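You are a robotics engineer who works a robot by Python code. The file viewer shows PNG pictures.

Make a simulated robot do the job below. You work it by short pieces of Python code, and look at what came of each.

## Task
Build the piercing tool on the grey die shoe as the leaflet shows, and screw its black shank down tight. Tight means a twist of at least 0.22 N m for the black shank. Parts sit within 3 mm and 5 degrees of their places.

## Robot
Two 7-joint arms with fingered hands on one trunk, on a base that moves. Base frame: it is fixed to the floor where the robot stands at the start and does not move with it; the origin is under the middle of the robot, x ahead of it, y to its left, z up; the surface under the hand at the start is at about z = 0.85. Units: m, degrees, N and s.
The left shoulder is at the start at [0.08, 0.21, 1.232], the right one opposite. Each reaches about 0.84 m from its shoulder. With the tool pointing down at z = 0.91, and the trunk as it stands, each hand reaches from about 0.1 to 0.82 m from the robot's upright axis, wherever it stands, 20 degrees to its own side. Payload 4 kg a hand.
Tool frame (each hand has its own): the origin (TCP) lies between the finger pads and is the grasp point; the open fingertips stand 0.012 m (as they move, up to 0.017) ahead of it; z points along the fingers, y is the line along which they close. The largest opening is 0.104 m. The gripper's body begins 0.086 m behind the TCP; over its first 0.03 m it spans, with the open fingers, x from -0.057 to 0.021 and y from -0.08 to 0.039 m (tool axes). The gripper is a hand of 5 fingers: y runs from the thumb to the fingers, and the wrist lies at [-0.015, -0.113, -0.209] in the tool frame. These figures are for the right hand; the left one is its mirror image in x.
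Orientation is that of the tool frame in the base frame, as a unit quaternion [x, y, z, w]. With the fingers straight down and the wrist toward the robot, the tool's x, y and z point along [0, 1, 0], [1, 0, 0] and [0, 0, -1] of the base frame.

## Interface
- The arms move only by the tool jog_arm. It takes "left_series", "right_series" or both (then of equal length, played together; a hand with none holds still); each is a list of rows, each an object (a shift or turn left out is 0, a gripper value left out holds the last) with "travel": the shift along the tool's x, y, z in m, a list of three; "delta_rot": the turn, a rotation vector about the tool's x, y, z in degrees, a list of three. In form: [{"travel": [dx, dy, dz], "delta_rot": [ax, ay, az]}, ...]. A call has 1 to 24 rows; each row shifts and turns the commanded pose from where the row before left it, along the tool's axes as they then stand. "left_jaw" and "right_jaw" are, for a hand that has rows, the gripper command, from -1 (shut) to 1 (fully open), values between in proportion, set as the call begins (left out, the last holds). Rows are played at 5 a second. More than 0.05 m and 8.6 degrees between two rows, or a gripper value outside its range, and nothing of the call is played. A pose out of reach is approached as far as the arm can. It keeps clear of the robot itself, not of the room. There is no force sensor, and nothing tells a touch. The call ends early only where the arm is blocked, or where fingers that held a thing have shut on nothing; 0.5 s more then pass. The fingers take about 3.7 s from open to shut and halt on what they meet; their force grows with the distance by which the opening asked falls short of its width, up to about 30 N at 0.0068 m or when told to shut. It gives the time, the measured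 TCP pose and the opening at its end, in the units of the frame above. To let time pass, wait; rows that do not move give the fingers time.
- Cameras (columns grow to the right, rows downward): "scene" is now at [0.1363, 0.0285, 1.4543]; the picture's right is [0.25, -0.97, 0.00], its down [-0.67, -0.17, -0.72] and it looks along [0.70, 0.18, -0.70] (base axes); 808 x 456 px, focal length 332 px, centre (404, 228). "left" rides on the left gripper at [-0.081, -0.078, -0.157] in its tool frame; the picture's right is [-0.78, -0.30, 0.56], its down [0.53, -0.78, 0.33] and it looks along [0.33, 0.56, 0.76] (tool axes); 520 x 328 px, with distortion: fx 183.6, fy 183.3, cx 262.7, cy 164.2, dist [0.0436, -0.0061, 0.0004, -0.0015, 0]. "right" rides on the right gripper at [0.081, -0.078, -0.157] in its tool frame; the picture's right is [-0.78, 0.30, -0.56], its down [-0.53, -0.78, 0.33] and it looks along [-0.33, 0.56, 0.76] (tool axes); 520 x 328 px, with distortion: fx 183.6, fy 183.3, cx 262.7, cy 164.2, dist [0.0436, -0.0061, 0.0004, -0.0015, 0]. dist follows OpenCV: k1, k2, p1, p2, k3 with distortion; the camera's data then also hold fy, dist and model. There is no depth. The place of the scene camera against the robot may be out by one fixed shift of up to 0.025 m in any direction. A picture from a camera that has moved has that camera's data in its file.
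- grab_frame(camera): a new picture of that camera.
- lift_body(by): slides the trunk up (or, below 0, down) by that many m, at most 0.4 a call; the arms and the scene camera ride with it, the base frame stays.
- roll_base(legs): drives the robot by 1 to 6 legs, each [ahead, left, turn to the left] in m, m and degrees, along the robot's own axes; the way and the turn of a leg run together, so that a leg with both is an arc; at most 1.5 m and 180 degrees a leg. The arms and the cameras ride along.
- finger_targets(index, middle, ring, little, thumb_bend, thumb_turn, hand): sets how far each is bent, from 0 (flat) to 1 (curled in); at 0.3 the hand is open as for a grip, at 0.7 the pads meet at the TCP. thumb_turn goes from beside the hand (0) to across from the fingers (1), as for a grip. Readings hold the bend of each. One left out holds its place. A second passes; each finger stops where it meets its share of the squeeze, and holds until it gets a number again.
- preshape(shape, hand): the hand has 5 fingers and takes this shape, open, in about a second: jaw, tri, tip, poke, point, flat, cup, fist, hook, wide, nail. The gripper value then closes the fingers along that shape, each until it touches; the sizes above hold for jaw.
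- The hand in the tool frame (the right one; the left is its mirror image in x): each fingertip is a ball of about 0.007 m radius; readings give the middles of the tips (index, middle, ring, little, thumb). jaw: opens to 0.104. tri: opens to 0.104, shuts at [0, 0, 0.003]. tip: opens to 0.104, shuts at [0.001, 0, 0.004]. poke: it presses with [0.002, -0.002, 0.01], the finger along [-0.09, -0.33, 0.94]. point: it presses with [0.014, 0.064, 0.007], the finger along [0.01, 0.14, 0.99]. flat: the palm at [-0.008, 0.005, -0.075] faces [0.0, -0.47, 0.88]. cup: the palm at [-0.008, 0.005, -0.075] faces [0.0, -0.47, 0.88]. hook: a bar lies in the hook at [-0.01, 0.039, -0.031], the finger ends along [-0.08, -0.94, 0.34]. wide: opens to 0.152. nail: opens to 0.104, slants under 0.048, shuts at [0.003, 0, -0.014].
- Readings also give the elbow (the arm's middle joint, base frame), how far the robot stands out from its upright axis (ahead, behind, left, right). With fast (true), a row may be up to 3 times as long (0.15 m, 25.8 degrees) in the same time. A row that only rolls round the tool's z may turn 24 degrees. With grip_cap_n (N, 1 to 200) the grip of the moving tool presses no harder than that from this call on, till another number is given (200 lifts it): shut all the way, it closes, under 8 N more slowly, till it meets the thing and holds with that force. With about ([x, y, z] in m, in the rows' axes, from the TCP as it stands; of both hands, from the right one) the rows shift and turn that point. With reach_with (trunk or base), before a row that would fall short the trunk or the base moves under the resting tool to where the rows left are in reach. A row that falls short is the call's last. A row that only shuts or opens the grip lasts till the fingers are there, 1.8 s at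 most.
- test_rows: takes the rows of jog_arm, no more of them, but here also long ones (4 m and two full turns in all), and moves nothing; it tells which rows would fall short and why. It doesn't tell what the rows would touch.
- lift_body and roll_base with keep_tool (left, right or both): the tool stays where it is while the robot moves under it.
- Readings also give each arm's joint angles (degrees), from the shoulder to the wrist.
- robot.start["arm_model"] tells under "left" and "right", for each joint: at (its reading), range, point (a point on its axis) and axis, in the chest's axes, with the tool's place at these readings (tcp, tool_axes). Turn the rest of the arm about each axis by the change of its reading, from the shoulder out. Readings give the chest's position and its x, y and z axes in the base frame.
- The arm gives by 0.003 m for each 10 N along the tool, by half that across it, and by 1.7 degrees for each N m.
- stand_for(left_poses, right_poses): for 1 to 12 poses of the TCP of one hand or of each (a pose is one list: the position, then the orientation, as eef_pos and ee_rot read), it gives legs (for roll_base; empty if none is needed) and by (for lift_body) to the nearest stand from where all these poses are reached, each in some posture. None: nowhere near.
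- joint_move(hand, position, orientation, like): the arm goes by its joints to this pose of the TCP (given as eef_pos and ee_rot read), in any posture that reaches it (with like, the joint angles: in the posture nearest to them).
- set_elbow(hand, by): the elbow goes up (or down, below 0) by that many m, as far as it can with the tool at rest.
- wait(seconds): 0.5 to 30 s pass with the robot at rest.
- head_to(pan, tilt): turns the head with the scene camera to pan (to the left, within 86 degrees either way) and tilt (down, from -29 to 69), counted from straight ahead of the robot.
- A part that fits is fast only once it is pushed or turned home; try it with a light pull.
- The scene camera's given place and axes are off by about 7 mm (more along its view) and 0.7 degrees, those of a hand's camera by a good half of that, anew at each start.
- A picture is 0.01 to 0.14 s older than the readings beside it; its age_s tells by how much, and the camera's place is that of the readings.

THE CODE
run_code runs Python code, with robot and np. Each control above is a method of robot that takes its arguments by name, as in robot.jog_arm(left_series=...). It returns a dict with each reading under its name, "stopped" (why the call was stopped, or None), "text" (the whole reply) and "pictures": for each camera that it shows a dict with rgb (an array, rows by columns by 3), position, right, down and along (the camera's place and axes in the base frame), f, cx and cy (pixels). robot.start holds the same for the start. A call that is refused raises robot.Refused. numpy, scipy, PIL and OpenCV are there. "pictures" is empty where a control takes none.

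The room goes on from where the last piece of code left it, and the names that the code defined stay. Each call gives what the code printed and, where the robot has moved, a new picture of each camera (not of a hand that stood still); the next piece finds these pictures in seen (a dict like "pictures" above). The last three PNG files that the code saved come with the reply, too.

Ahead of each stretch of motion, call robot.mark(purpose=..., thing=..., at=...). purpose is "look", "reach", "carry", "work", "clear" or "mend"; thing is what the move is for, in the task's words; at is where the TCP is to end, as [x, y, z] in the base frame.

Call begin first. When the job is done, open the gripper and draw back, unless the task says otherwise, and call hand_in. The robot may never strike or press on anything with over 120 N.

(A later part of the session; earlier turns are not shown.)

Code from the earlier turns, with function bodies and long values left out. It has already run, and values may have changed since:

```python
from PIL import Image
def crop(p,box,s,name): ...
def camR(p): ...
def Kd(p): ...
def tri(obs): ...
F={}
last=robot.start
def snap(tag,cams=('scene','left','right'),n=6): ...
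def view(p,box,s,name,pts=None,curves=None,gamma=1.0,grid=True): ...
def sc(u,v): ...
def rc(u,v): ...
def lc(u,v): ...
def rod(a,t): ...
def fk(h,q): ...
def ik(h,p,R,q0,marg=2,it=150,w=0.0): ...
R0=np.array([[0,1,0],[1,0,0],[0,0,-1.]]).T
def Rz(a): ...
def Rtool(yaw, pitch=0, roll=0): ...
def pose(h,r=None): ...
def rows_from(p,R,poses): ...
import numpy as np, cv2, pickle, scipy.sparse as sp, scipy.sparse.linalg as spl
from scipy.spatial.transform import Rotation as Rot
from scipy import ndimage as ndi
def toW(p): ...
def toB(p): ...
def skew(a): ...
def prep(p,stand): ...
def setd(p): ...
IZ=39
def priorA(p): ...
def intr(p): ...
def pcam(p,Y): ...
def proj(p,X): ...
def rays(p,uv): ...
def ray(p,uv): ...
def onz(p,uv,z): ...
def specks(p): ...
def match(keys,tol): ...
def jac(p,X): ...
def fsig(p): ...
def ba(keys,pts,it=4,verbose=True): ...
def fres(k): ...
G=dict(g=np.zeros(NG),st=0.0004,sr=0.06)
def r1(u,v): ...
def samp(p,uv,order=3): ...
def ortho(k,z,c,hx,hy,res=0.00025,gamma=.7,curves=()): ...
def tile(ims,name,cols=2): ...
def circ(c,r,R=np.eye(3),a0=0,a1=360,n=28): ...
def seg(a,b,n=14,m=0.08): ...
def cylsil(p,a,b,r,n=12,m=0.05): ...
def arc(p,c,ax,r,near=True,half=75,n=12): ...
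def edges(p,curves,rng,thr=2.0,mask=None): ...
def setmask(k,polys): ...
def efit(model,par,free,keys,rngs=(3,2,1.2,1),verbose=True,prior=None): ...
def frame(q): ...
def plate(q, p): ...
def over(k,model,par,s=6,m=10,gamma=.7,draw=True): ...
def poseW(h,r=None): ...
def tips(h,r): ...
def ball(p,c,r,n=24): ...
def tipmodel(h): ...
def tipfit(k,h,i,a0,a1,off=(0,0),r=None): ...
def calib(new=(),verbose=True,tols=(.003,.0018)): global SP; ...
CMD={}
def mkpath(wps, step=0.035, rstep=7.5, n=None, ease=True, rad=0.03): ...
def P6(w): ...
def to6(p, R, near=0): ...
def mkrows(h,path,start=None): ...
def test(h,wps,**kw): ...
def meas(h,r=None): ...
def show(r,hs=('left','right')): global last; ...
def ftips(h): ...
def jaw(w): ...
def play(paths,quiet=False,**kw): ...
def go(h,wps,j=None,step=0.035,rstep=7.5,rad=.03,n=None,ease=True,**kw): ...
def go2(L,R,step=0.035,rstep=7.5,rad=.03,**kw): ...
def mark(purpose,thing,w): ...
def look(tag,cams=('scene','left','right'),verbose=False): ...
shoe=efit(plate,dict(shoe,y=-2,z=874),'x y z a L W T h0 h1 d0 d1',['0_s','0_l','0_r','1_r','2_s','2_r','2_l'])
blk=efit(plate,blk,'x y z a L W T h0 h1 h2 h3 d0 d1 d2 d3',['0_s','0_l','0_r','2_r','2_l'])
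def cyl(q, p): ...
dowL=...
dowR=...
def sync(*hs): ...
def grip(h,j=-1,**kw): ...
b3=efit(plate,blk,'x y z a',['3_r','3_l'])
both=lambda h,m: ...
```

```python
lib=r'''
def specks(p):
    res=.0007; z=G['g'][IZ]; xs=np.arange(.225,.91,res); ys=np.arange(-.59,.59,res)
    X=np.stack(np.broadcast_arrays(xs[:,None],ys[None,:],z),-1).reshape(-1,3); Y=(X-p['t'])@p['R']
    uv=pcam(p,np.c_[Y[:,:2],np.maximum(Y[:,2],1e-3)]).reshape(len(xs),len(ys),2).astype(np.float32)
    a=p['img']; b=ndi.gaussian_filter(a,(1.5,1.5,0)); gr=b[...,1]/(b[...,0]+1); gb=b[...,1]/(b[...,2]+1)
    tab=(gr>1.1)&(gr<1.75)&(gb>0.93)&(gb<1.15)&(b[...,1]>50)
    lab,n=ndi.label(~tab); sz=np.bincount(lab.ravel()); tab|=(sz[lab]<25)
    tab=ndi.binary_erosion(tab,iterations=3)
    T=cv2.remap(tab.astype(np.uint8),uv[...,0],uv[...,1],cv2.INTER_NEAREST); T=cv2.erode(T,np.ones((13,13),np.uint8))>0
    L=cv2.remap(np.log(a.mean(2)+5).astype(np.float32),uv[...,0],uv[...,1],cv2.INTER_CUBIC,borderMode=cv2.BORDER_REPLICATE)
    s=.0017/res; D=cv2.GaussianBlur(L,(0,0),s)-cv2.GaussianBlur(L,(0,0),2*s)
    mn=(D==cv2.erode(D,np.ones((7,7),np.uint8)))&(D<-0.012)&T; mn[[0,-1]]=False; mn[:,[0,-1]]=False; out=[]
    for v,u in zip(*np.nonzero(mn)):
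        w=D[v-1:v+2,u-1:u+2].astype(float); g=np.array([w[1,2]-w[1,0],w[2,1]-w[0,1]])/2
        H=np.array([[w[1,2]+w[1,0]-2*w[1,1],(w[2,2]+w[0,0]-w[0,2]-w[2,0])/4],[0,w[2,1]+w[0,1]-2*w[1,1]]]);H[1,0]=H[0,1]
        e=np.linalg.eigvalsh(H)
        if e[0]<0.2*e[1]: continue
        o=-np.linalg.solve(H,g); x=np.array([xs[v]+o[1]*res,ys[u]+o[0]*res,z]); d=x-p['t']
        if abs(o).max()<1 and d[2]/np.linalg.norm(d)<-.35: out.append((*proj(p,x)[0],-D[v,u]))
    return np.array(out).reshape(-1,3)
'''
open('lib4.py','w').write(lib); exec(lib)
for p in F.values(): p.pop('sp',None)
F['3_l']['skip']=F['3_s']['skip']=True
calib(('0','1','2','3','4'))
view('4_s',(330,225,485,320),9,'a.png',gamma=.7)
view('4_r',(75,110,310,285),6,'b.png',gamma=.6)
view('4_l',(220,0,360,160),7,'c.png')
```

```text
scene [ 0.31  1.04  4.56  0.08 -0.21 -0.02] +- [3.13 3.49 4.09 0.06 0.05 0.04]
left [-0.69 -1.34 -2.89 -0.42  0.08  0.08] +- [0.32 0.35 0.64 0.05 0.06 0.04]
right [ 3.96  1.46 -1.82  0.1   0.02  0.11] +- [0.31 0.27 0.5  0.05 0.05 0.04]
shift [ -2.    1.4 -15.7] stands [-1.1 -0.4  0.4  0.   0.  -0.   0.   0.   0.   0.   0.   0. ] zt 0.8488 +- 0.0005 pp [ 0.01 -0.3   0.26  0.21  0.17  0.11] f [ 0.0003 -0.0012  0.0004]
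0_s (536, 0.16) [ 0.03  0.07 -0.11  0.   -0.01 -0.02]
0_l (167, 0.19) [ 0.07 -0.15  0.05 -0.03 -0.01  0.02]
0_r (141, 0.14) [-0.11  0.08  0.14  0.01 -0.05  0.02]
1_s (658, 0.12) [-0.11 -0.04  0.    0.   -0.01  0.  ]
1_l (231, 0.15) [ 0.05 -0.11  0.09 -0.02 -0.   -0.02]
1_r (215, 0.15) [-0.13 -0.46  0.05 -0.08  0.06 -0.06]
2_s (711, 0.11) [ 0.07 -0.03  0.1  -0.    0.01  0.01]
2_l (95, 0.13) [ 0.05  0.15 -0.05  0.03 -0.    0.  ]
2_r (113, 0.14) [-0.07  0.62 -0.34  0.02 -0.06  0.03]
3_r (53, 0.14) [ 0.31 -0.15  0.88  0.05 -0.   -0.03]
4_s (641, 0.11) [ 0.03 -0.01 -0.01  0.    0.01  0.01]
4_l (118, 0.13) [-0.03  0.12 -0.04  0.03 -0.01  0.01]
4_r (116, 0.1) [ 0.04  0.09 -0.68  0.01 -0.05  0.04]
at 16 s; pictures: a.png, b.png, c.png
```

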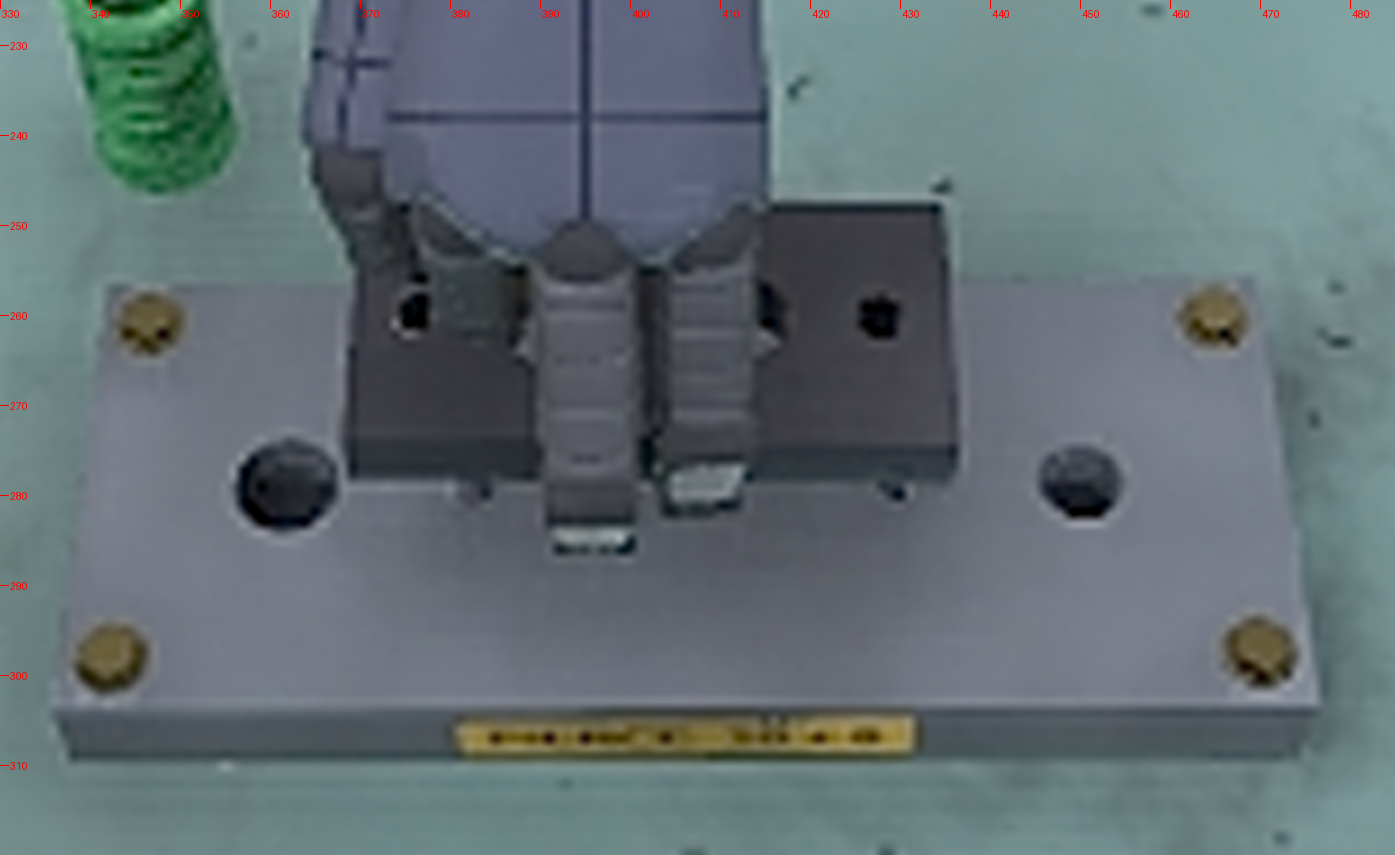

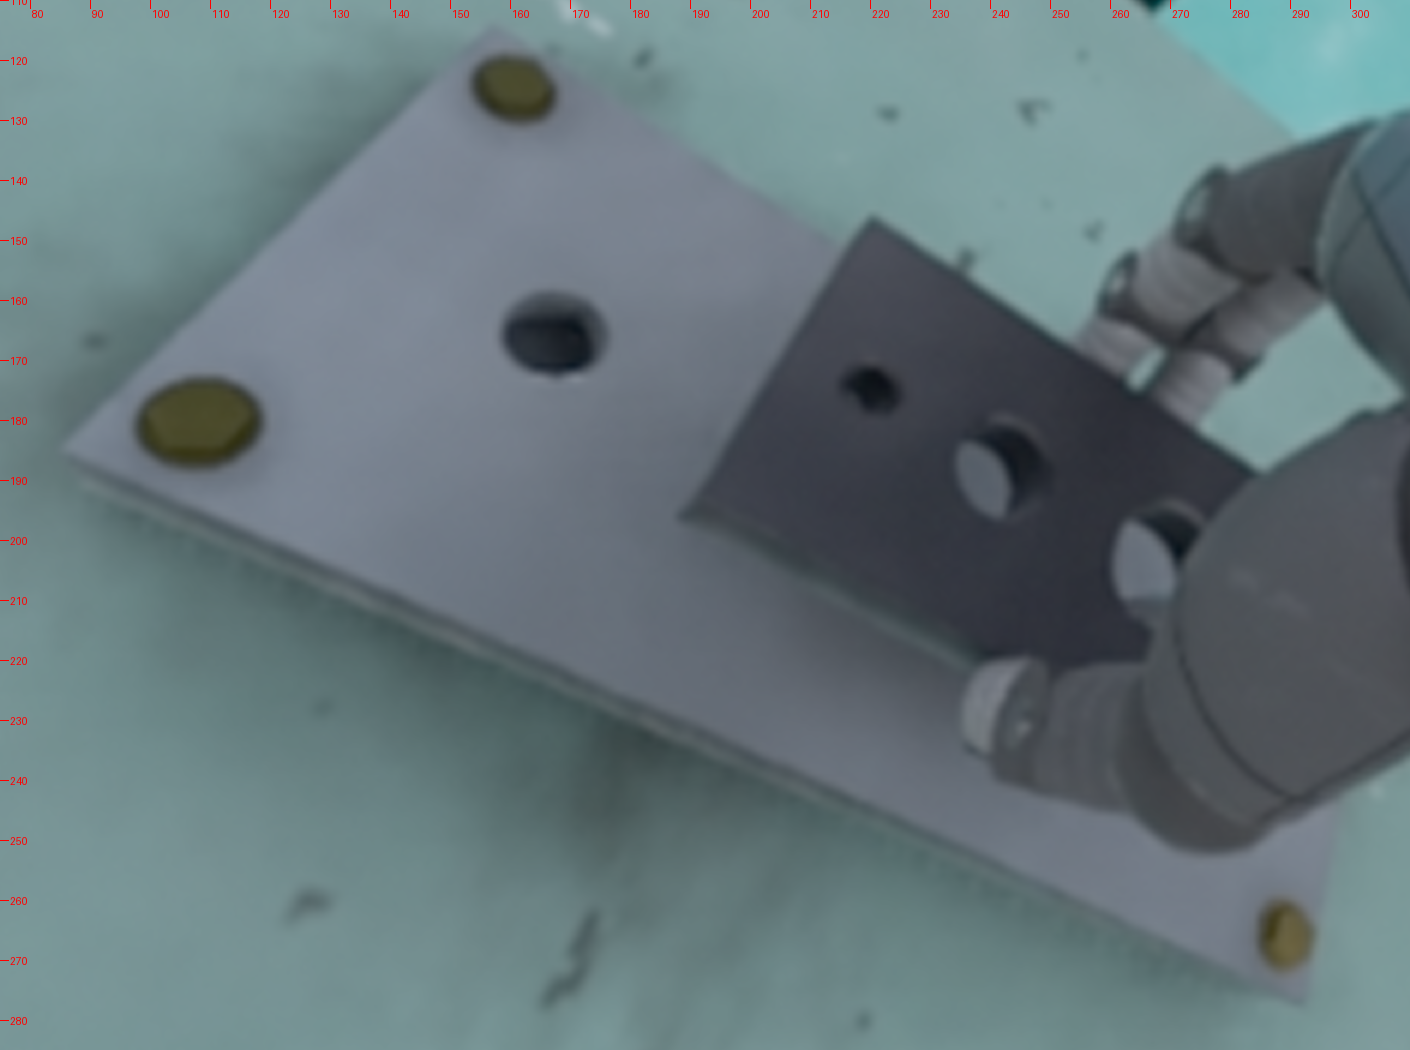

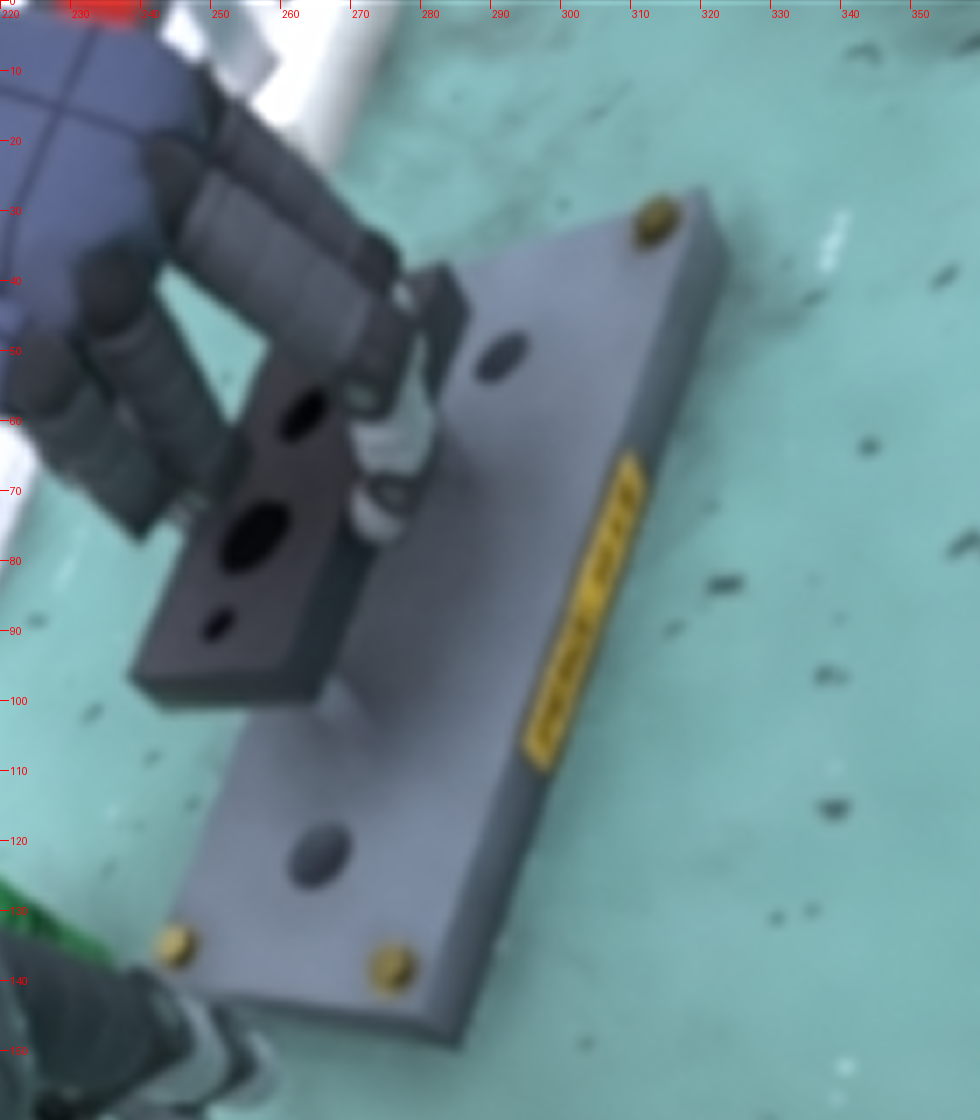

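```python
s=open('lib2.py').read()
s=s.replace("E={k:edges(F[k],model(par,F[k]),rng) for k in keys}","E={k:edges(F[k],model(dict(par,_vis=1),F[k]),rng) for k in keys}")
s=s.replace("for c in model(par,p) if","for c in model(dict(par,_vis=1),p) if")
a=s.index("def plate(");b=s.index("def over(")
s=s[:a]+'''def hide(q,p,c,cond):
    return c*0.001+p['t']-p['R'][:,2] if (cond and q.get('_vis')) else c
def plate(q,p):
    c,R=frame(q);L=q['L']/2e3;W=q['W']/2e3;T=q['T']/1e3;out=[];cs=[np.array(v) for v in((W,L,0),(-W,L,0),(-W,-L,0),(W,-L,0))];cl=R.T@(p['t']-c)
    if not q.get('noedge'):
      for i in range(4):
        a,b=cs[i],cs[(i+1)%4];n=12 if i%2==0 else 24;top=seg(a,b,n,.06)@R.T+c;bot=top-R[:,2]*T;m=(a+b)/2
        vis=(cl-m)@m>0; w=9
        if vis and q.get('_vis'):
            u=proj(p,[top[n//2],top[n//2+1],bot[n//2]]);t=u[1]-u[0];e=u[2]-u[0];w=abs(t[0]*e[1]-t[1]*e[0])/np.linalg.norm(t)
        out.append(hide(q,p,top,vis and w<3)); out.append(hide(q,p,bot,not vis or q.get('nobot')))
    for i in range(6):
        if 'd%d'%i in q: out.append(circ(c+R[:,1]*q['h%d'%i]/1e3,q['d%d'%i]/2e3,R))
    return out
'''+s[b:]
open('lib2.py','w').write(s); exec(s)
setmask('4_r',[[(252,140),(300,125),(335,125),(430,200),(520,195),(520,328),(360,328),(320,232),(262,260),(233,240),(233,216),(262,216),(275,190),(280,186),(250,170)]])
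setmask('4_s',[[(360,220),(418,220),(418,266),(415,288),(388,288),(386,265),(375.5,263),(375.5,257),(360,257)]])
setmask('4_l',[[(215,0),(250,5),(280,35),(284,60),(278,79),(268,79),(268,54),(258,50),(255,66),(240,80),(215,62)],[(200,125),(245,138),(262,150),(262,170),(200,200)]])
K4=['4_s','4_r','4_l']
b4=efit(plate,dict(blk,x=435.7,y=3,z=930.3,a=0.2),'x y z a rx ry',K4)
b4=efit(plate,b4,'x y z a rx ry L W T d0 d1 d2 d3',K4)
for k in K4: efit(plate,b4,'x y a',[k],rngs=(1.5,1))
KS=['0_s','0_l','0_r','1_r','2_s','2_r','2_l']
shoe=efit(plate,dict(shoe,h0=82,h1=-82),'x y z a L W T d0 d1',KS+K4)
for k in K4: efit(plate,shoe,'x y a',[k],rngs=(1.2,1))
dowL=efit(cyl,dowL,'x y z D',['0_s','1_r','2_s','2_r','2_l'],rngs=(1.5,1.2,1))
dowR=efit(cyl,dowR,'x y z D',['0_s','1_r','2_s','0_l','0_r'],rngs=(1.5,1.2,1))
tile([over(k,plate,b4,600) for k in K4],'a.png')
```

```text
['4_s', '4_r', '4_l'] x=437.66(0.11) y=4.32(0.09) z=931.44(0.10) a=-0.08(0.16) rx=1.21(0.15) ry=0.73(0.24) | med 0.16 n 315
['4_s', '4_r', '4_l'] x=437.38(0.10) y=4.60(0.07) z=931.71(0.10) a=-0.18(0.13) rx=0.91(0.14) ry=-0.13(0.25) L=115.11(0.19) W=54.59(0.17) T=14.76(0.21) d0=8.73(0.36) d1=20.60(0.34) d2=14.14(0.24) d3=8.49(0.28) | med 0.12 n 306
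['4_s'] x=437.17(0.15) y=4.22(0.13) a=-0.02(0.21) | med 0.12 n 79
['4_r'] x=437.46(0.13) y=4.66(0.07) a=-0.28(0.18) | med 0.17 n 84
['4_l'] x=437.58(0.16) y=4.62(0.11) a=0.05(0.28) | med 0.09 n 140
['0_s', '0_l', '0_r', '1_r', '2_s', '2_r', '2_l', '4_s', '4_r', '4_l'] x=433.26(0.03) y=-2.12(0.04) z=873.72(0.06) a=0.35(0.02) L=249.64(0.12) W=99.75(0.07) T=24.78(0.14) d0=20.89(0.09) d1=16.85(0.11) | med 0.12 n 1280
['4_s'] x=433.30(0.07) y=-1.99(0.11) a=0.26(0.05) | med 0.11 n 139
['4_r'] x=433.16(0.05) y=-2.29(0.06) a=0.43(0.04) | med 0.13 n 100
['4_l'] x=433.12(0.10) y=-2.20(0.15) a=0.33(0.08) | med 0.12 n 146
['0_s', '1_r', '2_s', '2_r', '2_l'] x=433.67(0.15) y=42.06(0.13) z=908.15(0.19) D=8.17(0.17) | med 0.13 n 236
['0_s', '1_r', '2_s', '0_l', '0_r'] x=433.90(0.15) y=-46.16(0.14) z=905.12(0.29) D=6.11(0.18) | med 0.10 n 232
at 16 s; pictures: a.png
```

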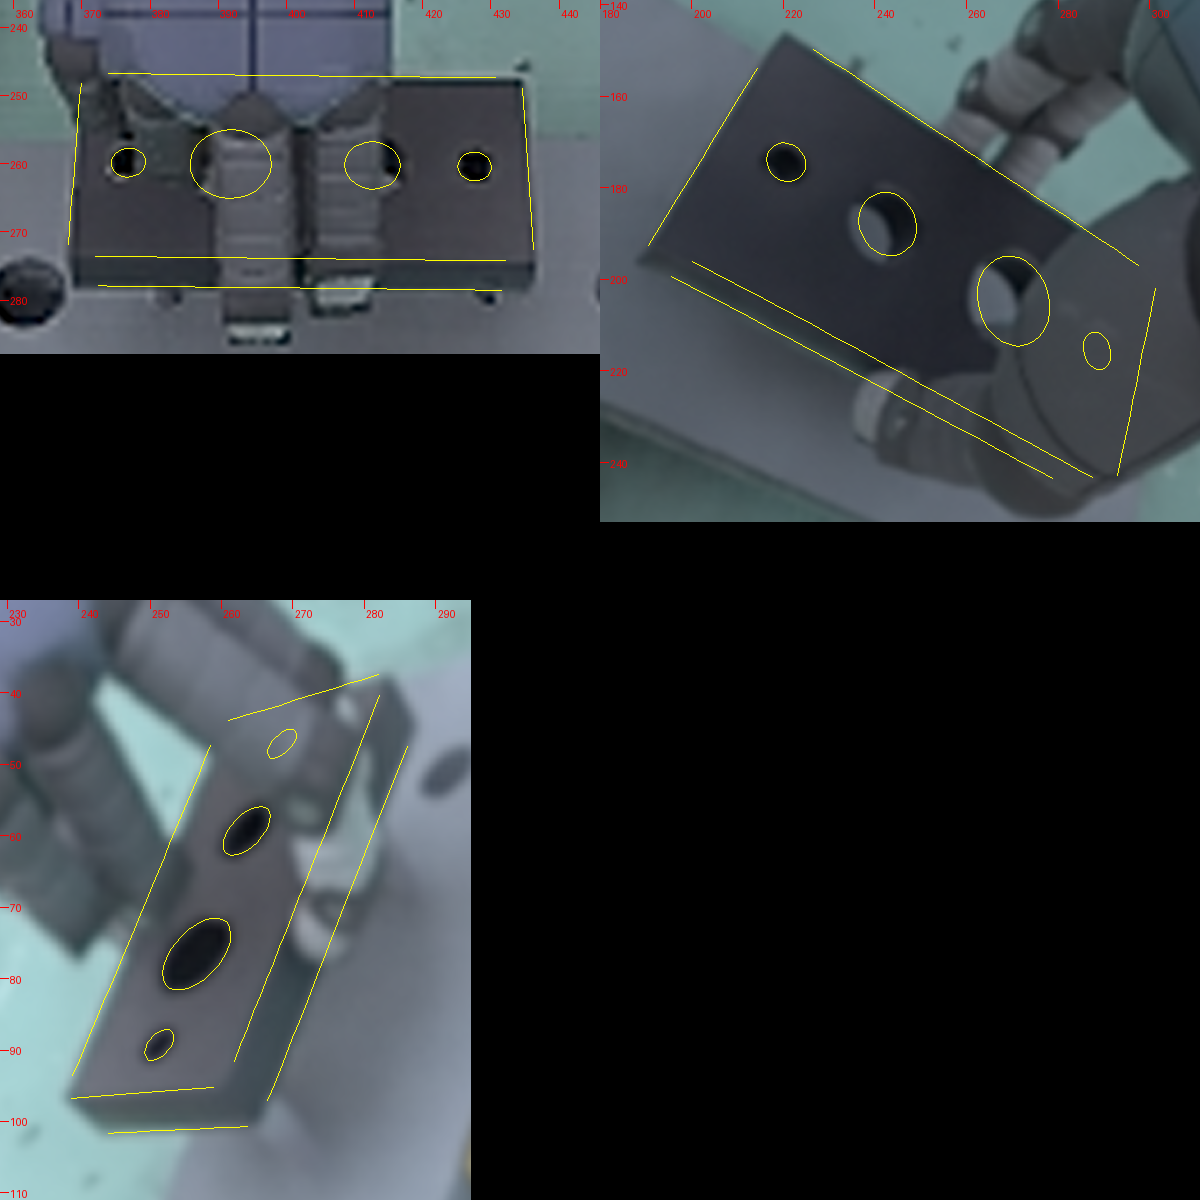

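```python
def noh(q): return {k:v for k,v in q.items() if k[0]!='d'}
def inhand(q,h,r):
    c,R=frame(q);p,Rr=poseW(h,r);return np.round(Rr.T@(c-p)*1e3,2),np.round(Rot.from_matrix(R0@Rr.T@R).as_euler('xyz',degrees=True),2)
b4=efit(plate,noh(dict(b4,L=116,W=55,T=15)),'x y z a rx ry',K4); print(inhand(b4,'right',last))
efit(plate,b4,'x y z a rx ry L W T',K4)
for k in K4: efit(plate,b4,'x y a',[k],rngs=(1.5,1))
b3=efit(plate,noh(dict(blk,z=863.8,W=55)),'x y a',['3_r']); print(inhand(b3,'right',F['3_r']['read']))
b3=efit(plate,b3,'x y a',['3_l'])
efit(plate,b3,'x y z a L W T',['0_s','0_l','0_r','2_r','2_l'])
d=F['4_r']['img'][130:260,180:310]; e=F['3_r']['img'][130:260,180:310]
gm=lambda a:ndi.gaussian_gradient_magnitude(a.mean(2),.7)
Image.fromarray(np.clip(np.stack([gm(d),gm(e),gm(e)],2)*16,0,255).astype(np.uint8)).resize((1040,1040),Image.BICUBIC).save('b.png')
tile([over(k,plate,dict(b4,d0=9,d1=22.5,d2=16.5,d3=7),600) for k in K4],'a.png')
```

```text
['4_s', '4_r', '4_l'] x=436.76(0.10) y=4.76(0.09) z=932.23(0.13) a=0.24(0.12) rx=1.41(0.15) ry=0.75(0.25) | med 0.14 n 137
(array([ 1.7 , -0.94, -2.23]), array([   1.19,    0.87, -180.  ]))
['4_s', '4_r', '4_l'] x=437.15(0.13) y=4.58(0.08) z=931.66(0.14) a=-0.08(0.16) rx=1.06(0.19) ry=-0.14(0.24) L=115.18(0.21) W=54.50(0.17) T=14.69(0.23) | med 0.10 n 137
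['4_s'] x=436.88(0.11) y=4.27(0.14) a=0.17(0.15) | med 0.09 n 49
['4_r'] x=436.64(0.27) y=4.95(0.09) a=0.21(0.38) | med 0.18 n 35
['4_l'] x=436.62(0.14) y=4.69(0.16) a=0.21(0.20) | med 0.07 n 55
['3_r'] x=318.06(0.13) y=11.80(0.07) a=186.15(0.19) | med 0.11 n 41
(array([ 2.08,  0.21, -0.3 ]), array([   0.04,    0.16, -179.81]))
['3_l'] x=317.87(0.10) y=12.20(0.17) a=185.65(0.23) | med 0.15 n 70
['0_s', '0_l', '0_r', '2_r', '2_l'] x=318.13(0.07) y=12.48(0.06) z=864.04(0.13) a=185.88(0.08) L=115.51(0.13) W=55.29(0.11) T=14.25(0.25) | med 0.10 n 371
at 16 s; pictures: b.png, a.png
```

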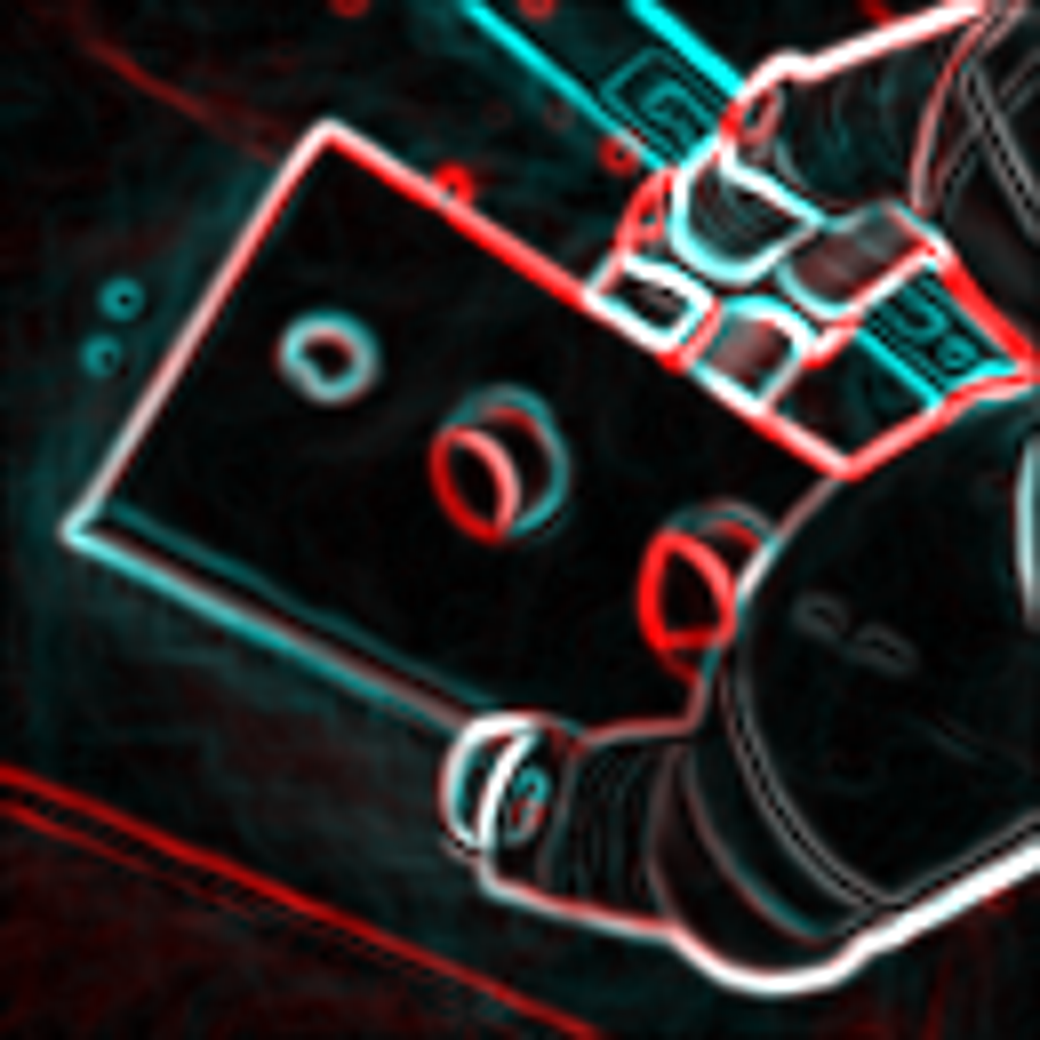

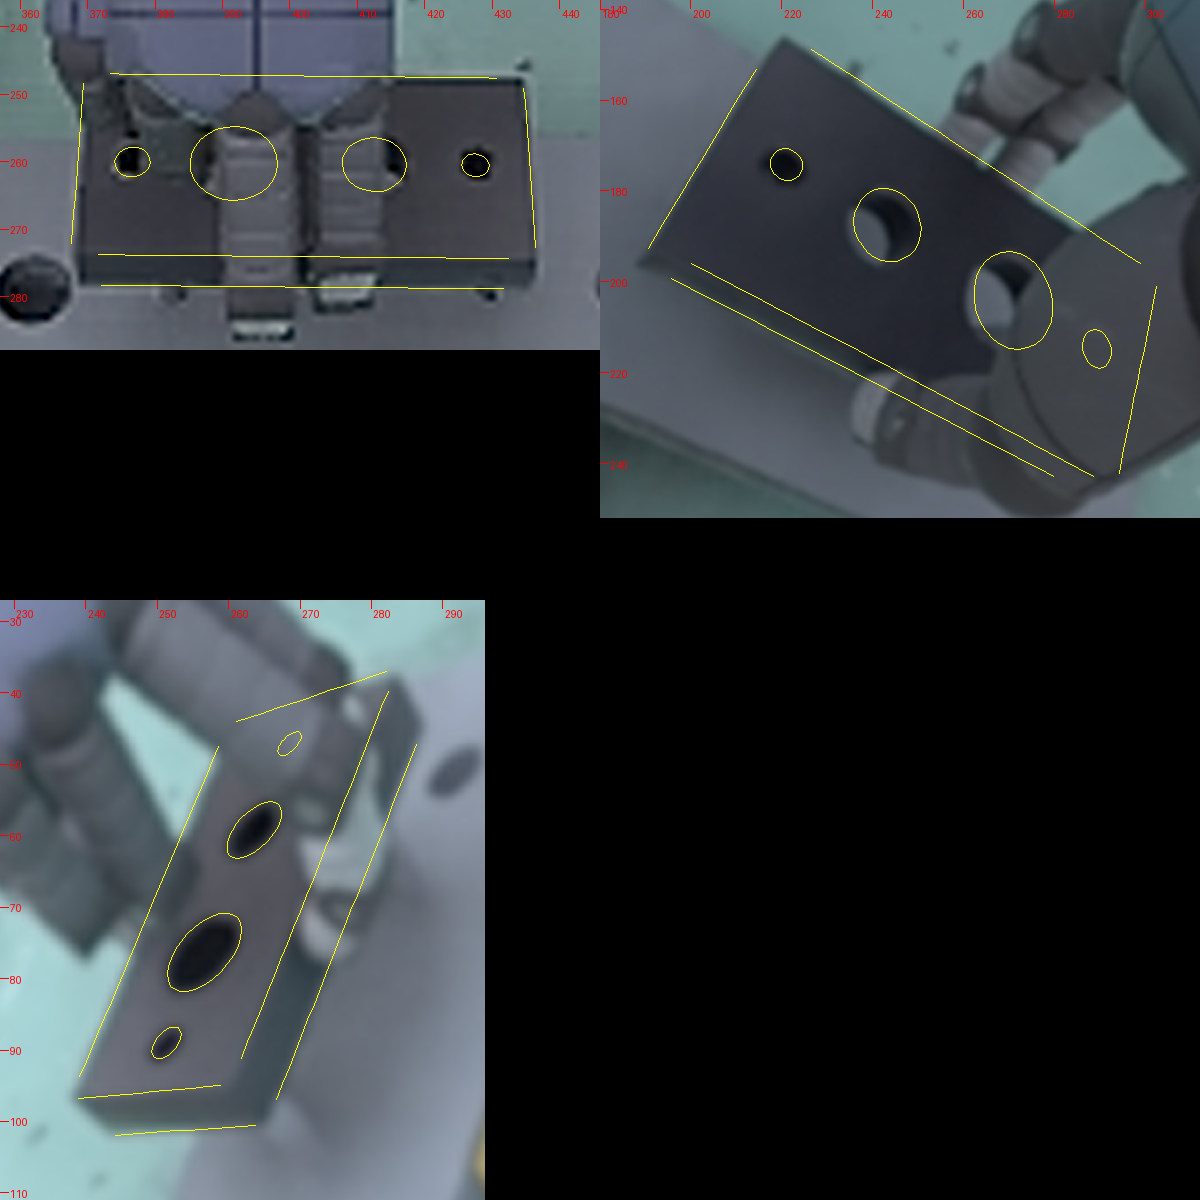

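```python
b4.update(L=115.1,W=54.8,T=14.8)
for ks in (['4_s','4_l'],['4_s','4_r'],['4_l','4_r'],K4):
    q=efit(plate,b4,'x y z a rx ry',ks,rngs=(1.5,1,1))
b4=q
q=efit(plate,dict(b4,rx=0,ry=0),'x y z a',K4,rngs=(1.5,1,1))
setmask('3_l',[[(300,20),(375,20),(375,98),(351,98),(351,70),(300,66)],[(300,80),(323,82),(319,106),(300,106)]])
b3=efit(plate,dict(b3,L=115.1,W=54.8,T=14.8),'x y z a rx ry',['3_l','3_r']);print(inhand(b3,'right',F['3_r']['read']),inhand(b4,'right',last))
# trunk column
for uv in [(236,282),(270,306),(362,1),(296,1)]:
    o,v=ray('4_r',uv); print(uv,[np.round(o+v*(y-o[1])/v[1],3) for y in (-.06,.06)])
```

```text
['4_s', '4_l'] x=437.12(0.29) y=4.31(0.15) z=931.82(0.37) a=-0.50(0.27) rx=0.45(0.39) ry=0.17(0.23) | med 0.08 n 103
['4_s', '4_r'] x=436.62(0.12) y=4.20(0.12) z=932.71(0.26) a=0.57(0.20) rx=2.33(0.38) ry=-0.01(0.42) | med 0.16 n 82
['4_l', '4_r'] x=437.25(0.13) y=4.59(0.06) z=931.51(0.12) a=-0.20(0.16) rx=1.20(0.17) ry=0.17(0.26) | med 0.10 n 89
['4_s', '4_r', '4_l'] x=437.26(0.10) y=4.56(0.07) z=931.58(0.10) a=-0.12(0.13) rx=1.10(0.14) ry=0.11(0.21) | med 0.10 n 137
['4_s', '4_r', '4_l'] x=436.85(0.11) y=4.57(0.07) z=932.31(0.13) a=-0.62(0.14) | med 0.11 n 128
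['3_l', '3_r'] x=317.19(0.36) y=12.95(0.21) z=866.35(0.84) a=185.73(0.38) rx=2.32(0.55) ry=0.90(0.61) | med 0.16 n 86
(array([ 3.32, -0.54, -2.84]), array([  2.36,   1.06, 179.77])) (array([ 1.91, -1.44, -1.59]), array([  0.88,   0.23, 179.65]))
(236, 282) [array([ 0.515, -0.06 ,  1.067]), array([0.51 , 0.06 , 0.844])]
(270, 306) [array([ 0.516, -0.06 ,  1.074]), array([0.518, 0.06 , 0.921])]
(362, 1) [array([ 0.453, -0.06 ,  1.082]), array([-0.147,  0.06 ,  1.003])]
(296, 1) [array([-2.609, -0.06 ,  0.177]), array([-32.37,   0.06,  -8.52])]
at 16 s; pictures: none, as the robot has not moved
```

```python
def goal(h,now,want,r=None):
    c,R=frame(now);c2,R2=frame(want);p,Rr=poseW(h,r);D=R2@R.T
    return to6(c2+D@(p-c),D@Rr,near=CMD[h][3])
def carried(q,h,r0,r1=None):
    c,R=frame(q);p0,Ra=poseW(h,r0);p1,Rb=poseW(h,r1);D=Rb@Ra.T;c=(p1+D@(c-p0))*1e3;e=Rot.from_matrix(D@R).as_euler('xyz',degrees=True)
    return dict(q,x=c[0],y=c[1],z=c[2],rx=e[0],ry=e[1],a=e[2])
def pq(q): print({k:round(float(q.get(k,0)),2) for k in ('x','y','z','a','rx','ry')})
def shiftmask(k0,k1,X0,X1):
    d=proj(k1,X1)[0]-proj(k0,X0)[0]; F[k1]['mask']=ndi.shift(F[k0]['mask'].astype(np.uint8),(d[1],d[0]),order=0)>0
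b4.update(x=437.15,y=4.5,z=931.7,a=-0.1,rx=.9,ry=0); r4=last
sync('right')
g=goal('right',b4,dict(x=433.45,y=-2.1,z=925,a=.3)); print(g)
go('right',[g],n=3,ease=False)
look('5'); K5=['5_s','5_r','5_l']
b5=carried(b4,'right',r4); pq(b5)
for a,b in zip(K4,K5): shiftmask(a,b,frame(b4)[0],frame(b5)[0])
b5=efit(plate,b5,'x y z a rx ry',K5,rngs=(2,1.5,1,1))
for k in K5: efit(plate,b5,'x y a',[k],rngs=(1.5,1))
tile([over(k,plate,dict(b5,d0=9,d1=22.5,d2=16.5,d3=7),600) for k in K5],'a.png')
```

```text
[  0.4321  -0.0002   0.9233 180.6374  -0.1185   0.6757]
stopped: None t 17.2 chest [0.0026 0.0009 1.2324]
right [432.8  -1.  922.4 180.8  -0.1   0.8] err [ 0.66 -0.87 -0.87  0.17  0.02  0.09] w 42.2 tri q [-1.1, 73.0, -78.9, 50.2, 98.6, -111.1, -125.6] el [ 0.37 -0.22  1.14]
  * right joints allow a turn about the tool's z of : [270.0, -50.0]
5_s (696, 0.12) [-0.07  0.03 -0.05 -0.   -0.01 -0.  ]
5_l (126, 0.13) [-0.04  0.1  -0.08  0.03 -0.01  0.01]
5_r (113, 0.12) [-0.26 -0.16  0.05  0.02  0.06  0.01]
{'x': 434.12, 'y': -2.96, 'z': 924.13, 'a': 0.47, 'rx': -0.09, 'ry': 0.02}
['5_s', '5_r', '5_l'] x=433.16(0.11) y=-1.68(0.07) z=923.80(0.12) a=2.31(0.16) rx=-0.15(0.18) ry=-0.32(0.29) | med 0.14 n 133
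['5_s'] x=433.16(0.12) y=-2.09(0.15) a=2.38(0.17) | med 0.11 n 50
['5_r'] x=433.09(0.24) y=-1.65(0.08) a=2.41(0.29) | med 0.11 n 30
['5_l'] x=433.13(0.17) y=-1.71(0.18) a=2.20(0.25) | med 0.12 n 54
at 17 s; pictures: scene, right, a.png
```

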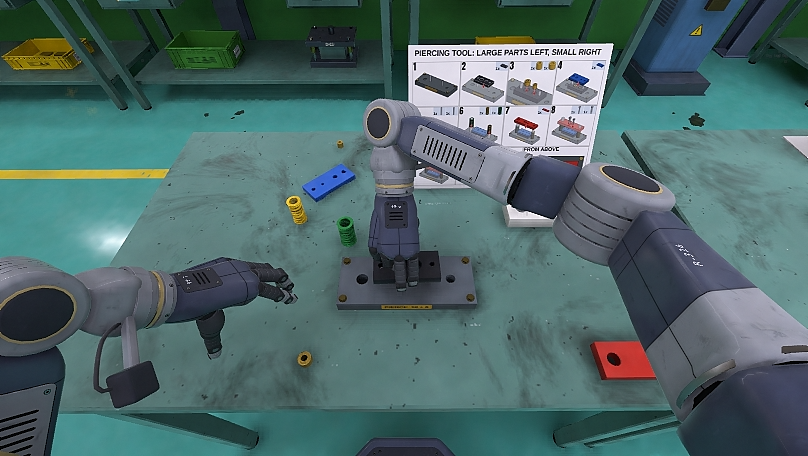

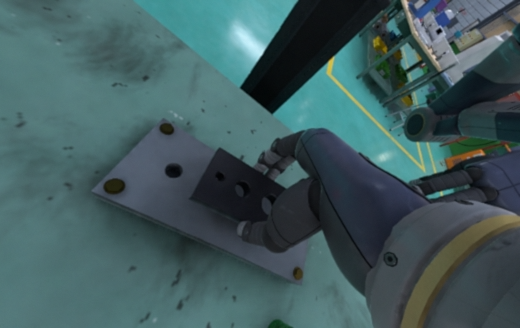

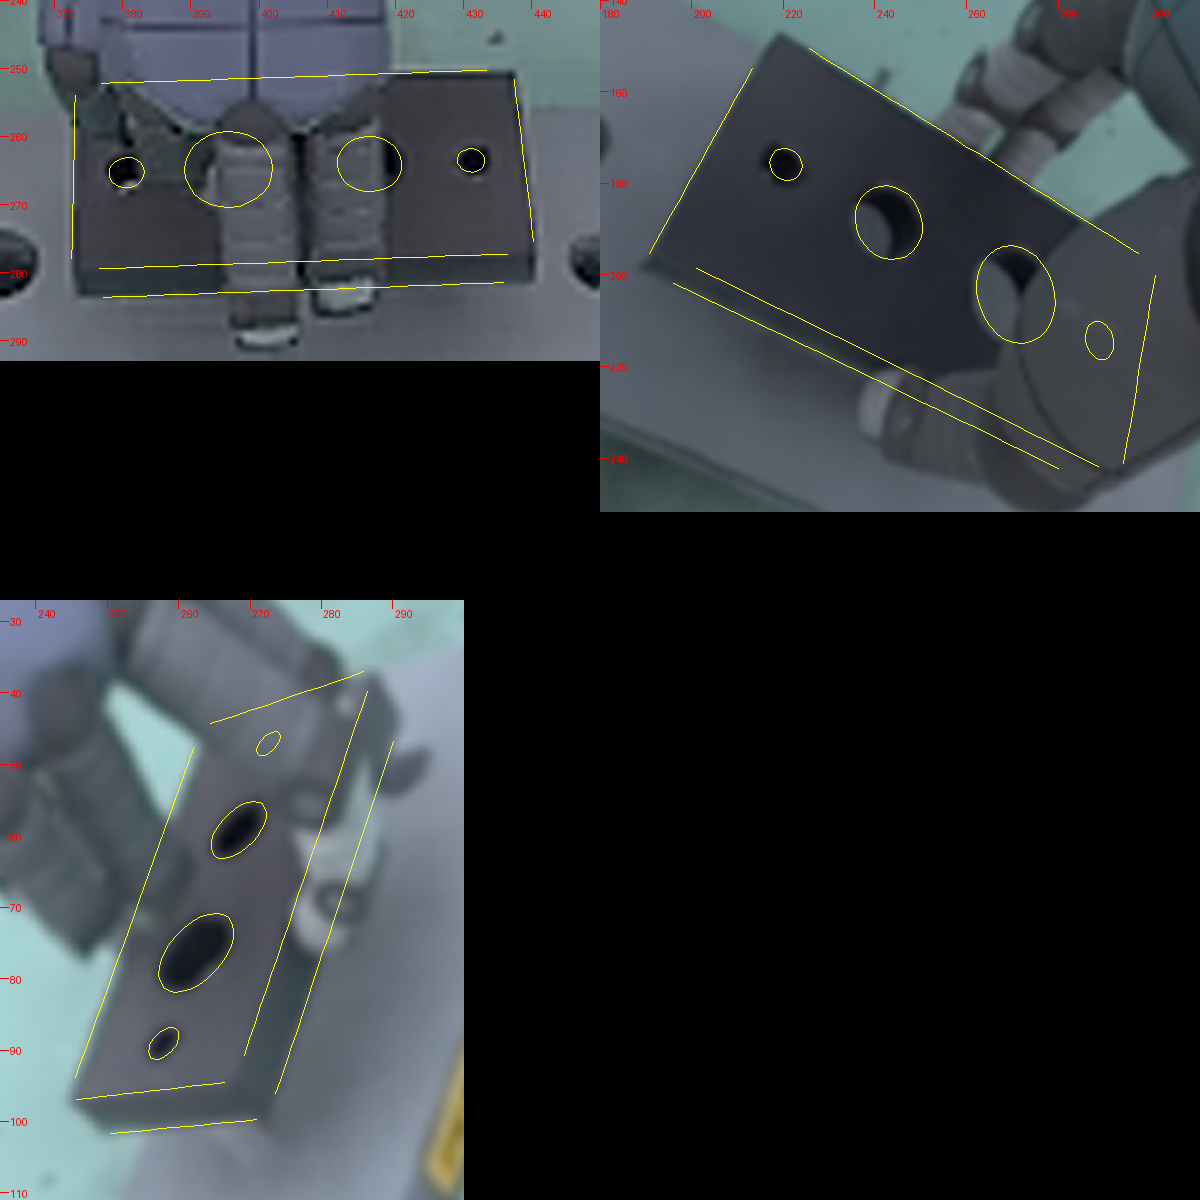

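```python
ftips('right'); print(last['chest axes'],r4['chest axes'])
p=robot.grab_frame(camera='right')['pictures']['right']; print(p['position'],F['5_r']['position'],last['pictures'].get('right',{}).get('position'))
def ovl(a,b,box,name='b.png',s=8):
    x0,y0,x1,y1=box;d=a[y0:y1,x0:x1].astype(float);e=b[y0:y1,x0:x1].astype(float)
    Image.fromarray(np.clip(np.stack([gm(d),gm(e),gm(e)],2)*12,0,255).astype(np.uint8)).resize(((x1-x0)*s,(y1-y0)*s),Image.BICUBIC).save(name)
ovl(F['5_r']['img'],F['4_r']['img'],(180,130,310,260))
for k in ['3_r','4_r','5_r']:
    p=F[k]; tp,tR=pose('right',p['read']); print(k,tR.T@(p['position']-tp),Rot.from_matrix(tR.T@camR(p)).as_rotvec(degrees=True))
```

```text
tips [[8.7, 31.3, 3.7], [-7.6, 31.0, 3.2], [-24.9, -3.4, -65.6], [-37.1, -5.3, -71.2], [-0.6, -32.9, 2.8]] [0.52, 0.51, 1.0, 1.0, 0.55, 1.0]
[[0.9356, 0.353, -0.0028], [-0.353, 0.9356, -0.0009], [0.0023, 0.0018, 1.0]] [[0.9356, 0.353, -0.0028], [-0.353, 0.9356, -0.0009], [0.0023, 0.0018, 1.0]]
[0.7858 0.1918 1.0808] [0.7858 0.1918 1.0808] None
3_r [ 0.083  -0.0773 -0.1558] [-38.5068  38.4046 143.6086]
4_r [ 0.0821 -0.0789 -0.1582] [-38.5231  38.6227 143.5722]
5_r [ 0.0814 -0.0782 -0.1572] [-38.5444  38.4844 143.6764]
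at 17 s; pictures: b.png
```

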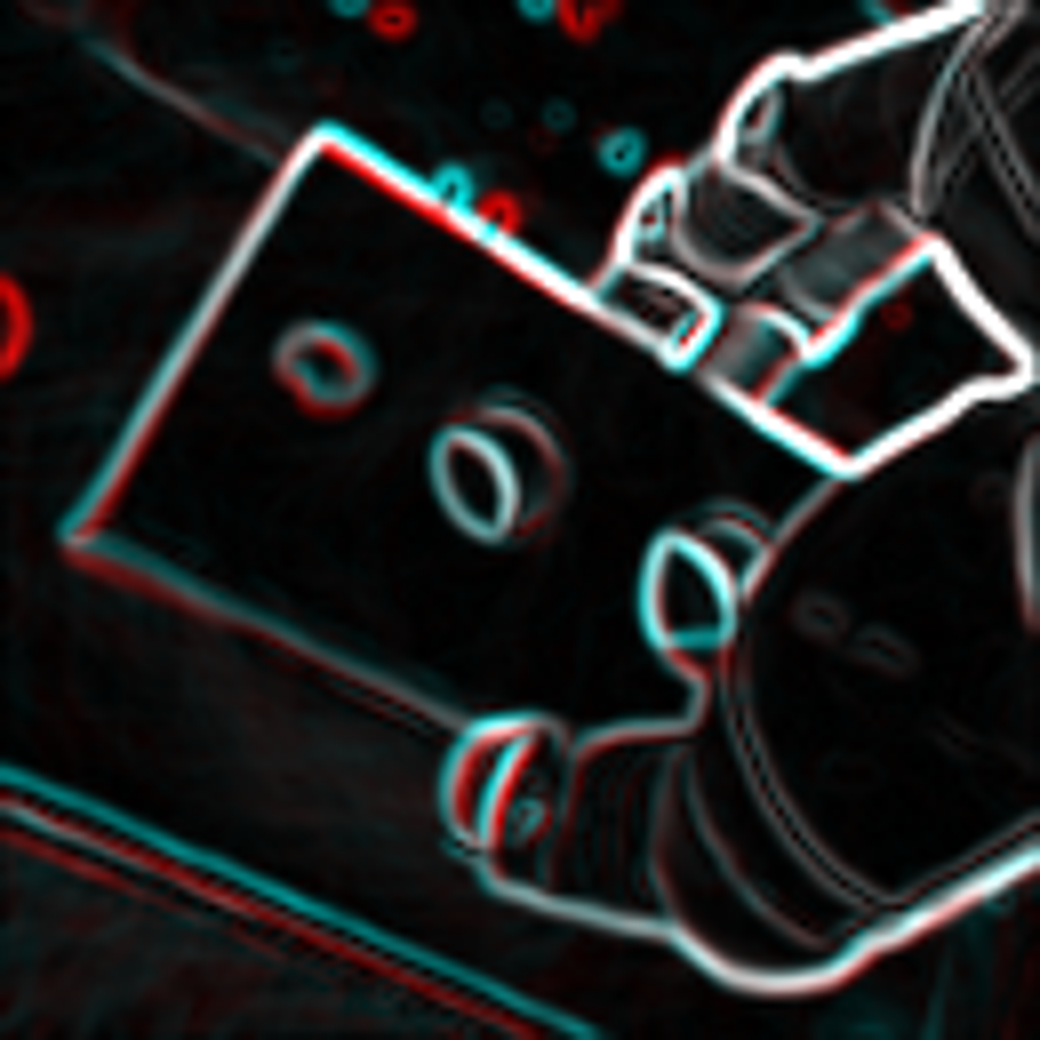

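```python
def refit(tag,q0,r0,K0,h,model=plate,free='x y z a rx ry',cams=('scene','right','left'),draw=None,pic=True):
    look(tag,cams); K=[tag+'_'+k[-1] for k in K0]
    q=carried(q0,h,r0); pq(q)
    for a,b in zip(K0,K):
        if 'mask' in F[a]: shiftmask(a,b,frame(q0)[0],frame(q)[0])
    q=efit(model,q,free,K,rngs=(2.5,1.5,1,1))
    if pic: tile([over(k,model,dict(q,**(draw or {})),500) for k in K],'a.png',3)
    return q,last,K
r5=last; sync('right')
go('right',[goal('right',b5,dict(x=433.45,y=-2.1,z=924.5,a=.3))],n=2,ease=False); ftips('right')
F['4_s']['skip']=F['4_l']['skip']=True
b6,r6,K6=refit('6',b5,r5,K5,'right')
```

```text
stopped: None t 18.0 chest [0.0028 0.0008 1.2329]
right [432.7  -0.7 924.4 178.8  -0.1   0.8] err [-0.39  0.76  1.3   0.04 -0.34  0.14] w 42.2 tri q [-0.3, 74.4, -81.9, 50.5, 102.2, -109.2, -124.3] el [ 0.37 -0.23  1.15]
  * right joints allow a turn about the tool's z of : [270.0, -60.0]
tips [[8.7, 31.3, 3.7], [-7.6, 31.0, 3.2], [-24.9, -3.4, -65.6], [-37.1, -5.3, -71.2], [0.2, -33.0, 2.9]] [0.52, 0.51, 1.0, 1.0, 0.55, 1.0]
6_s (726, 0.11) [ 0.04 -0.17 -0.02  0.01  0.01  0.01]
6_r (109, 0.11) [ 0.03  0.14 -0.29 -0.05 -0.03 -0.01]
6_l (121, 0.14) [-0.67 -0.75 -0.45 -0.    0.02  0.1 ]
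{'x': 433.05, 'y': -1.34, 'z': 925.8, 'a': 0.34, 'rx': -0.15, 'ry': -0.33}
['6_s', '6_r', '6_l'] x=433.47(0.11) y=-2.43(0.08) z=925.69(0.13) a=0.35(0.15) rx=-0.32(0.18) ry=0.11(0.29) | med 0.15 n 137
at 18 s; pictures: scene, a.png
```

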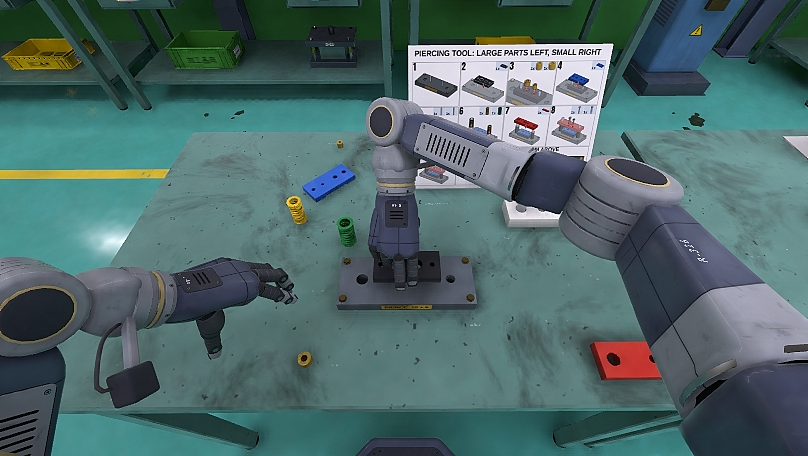

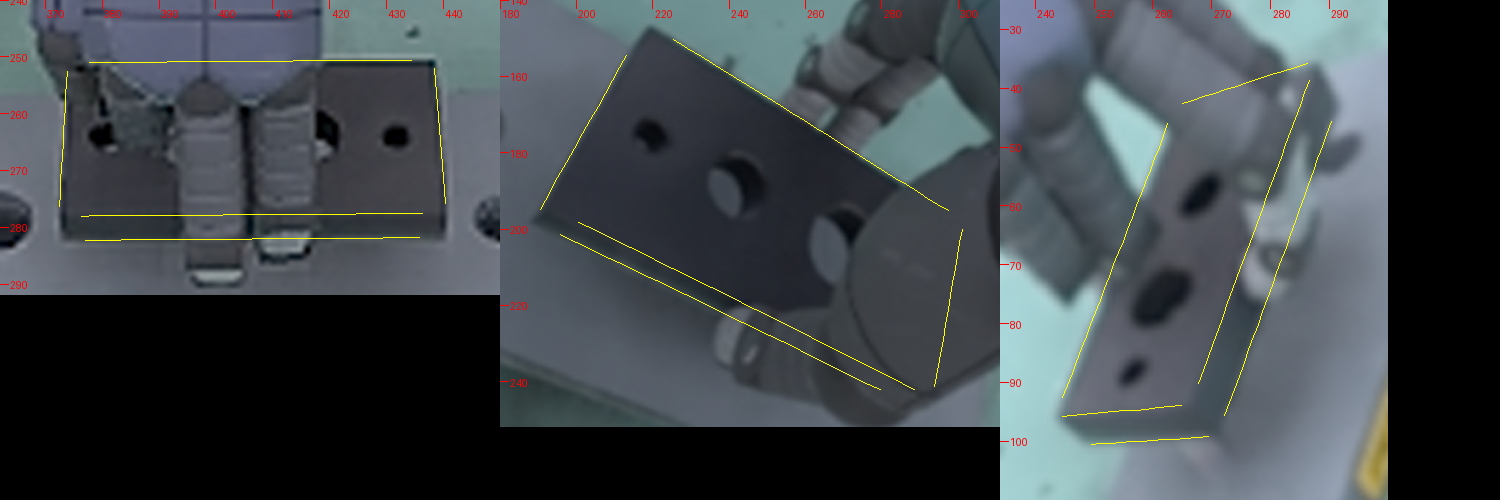

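```python
def rel(h,d,**kw):
    d=np.array(list(d)+[0]*(6-len(d)),float)*np.r_[[1e-3]*3,[1]*3]; kw.setdefault('ease',False)
    return go(h,[CMD[h]+d],**kw)
def skip(*tags):
    for k in F:
        if k.split('_')[0] in tags or k in tags: F[k]['skip']=True
sync('right'); skip('5')
rel('right',[0,.3,-8.5],n=5); ftips('right')
b7,r7,K7=refit('7',b6,r6,K6,'right')
```

```text
stopped: None t 19.3 chest [0.0017 0.0006 1.232 ]
right [433.   -0.7 914.2 178.7   0.2   0.7] err [ 0.32 -0.31 -1.7  -0.16  0.32 -0.05] w 42.1 tri q [-0.5, 73.4, -82.0, 49.8, 101.5, -108.5, -124.9] el [ 0.36 -0.23  1.15]
  * right joints allow a turn about the tool's z of : [270.0, -60.0]
tips [[8.7, 31.3, 3.7], [-7.6, 31.0, 3.2], [-24.9, -3.4, -65.6], [-37.1, -5.3, -71.2], [0.2, -33.0, 2.9]] [0.52, 0.51, 1.0, 1.0, 0.55, 1.0]
7_s (710, 0.1) [-0.    0.04 -0.01  0.    0.    0.  ]
7_r (108, 0.13) [-0.62 -0.4   0.21  0.02  0.04  0.09]
7_l (119, 0.14) [-0.46 -0.46 -0.36  0.01  0.01  0.07]
{'x': 433.79, 'y': -2.45, 'z': 915.48, 'a': 0.19, 'rx': -0.26, 'ry': 0.42}
['7_s', '7_r', '7_l'] x=433.24(0.11) y=-1.57(0.07) z=916.52(0.13) a=0.18(0.15) rx=-0.07(0.18) ry=-0.00(0.29) | med 0.15 n 133
at 19 s; pictures: scene, right, a.png
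```

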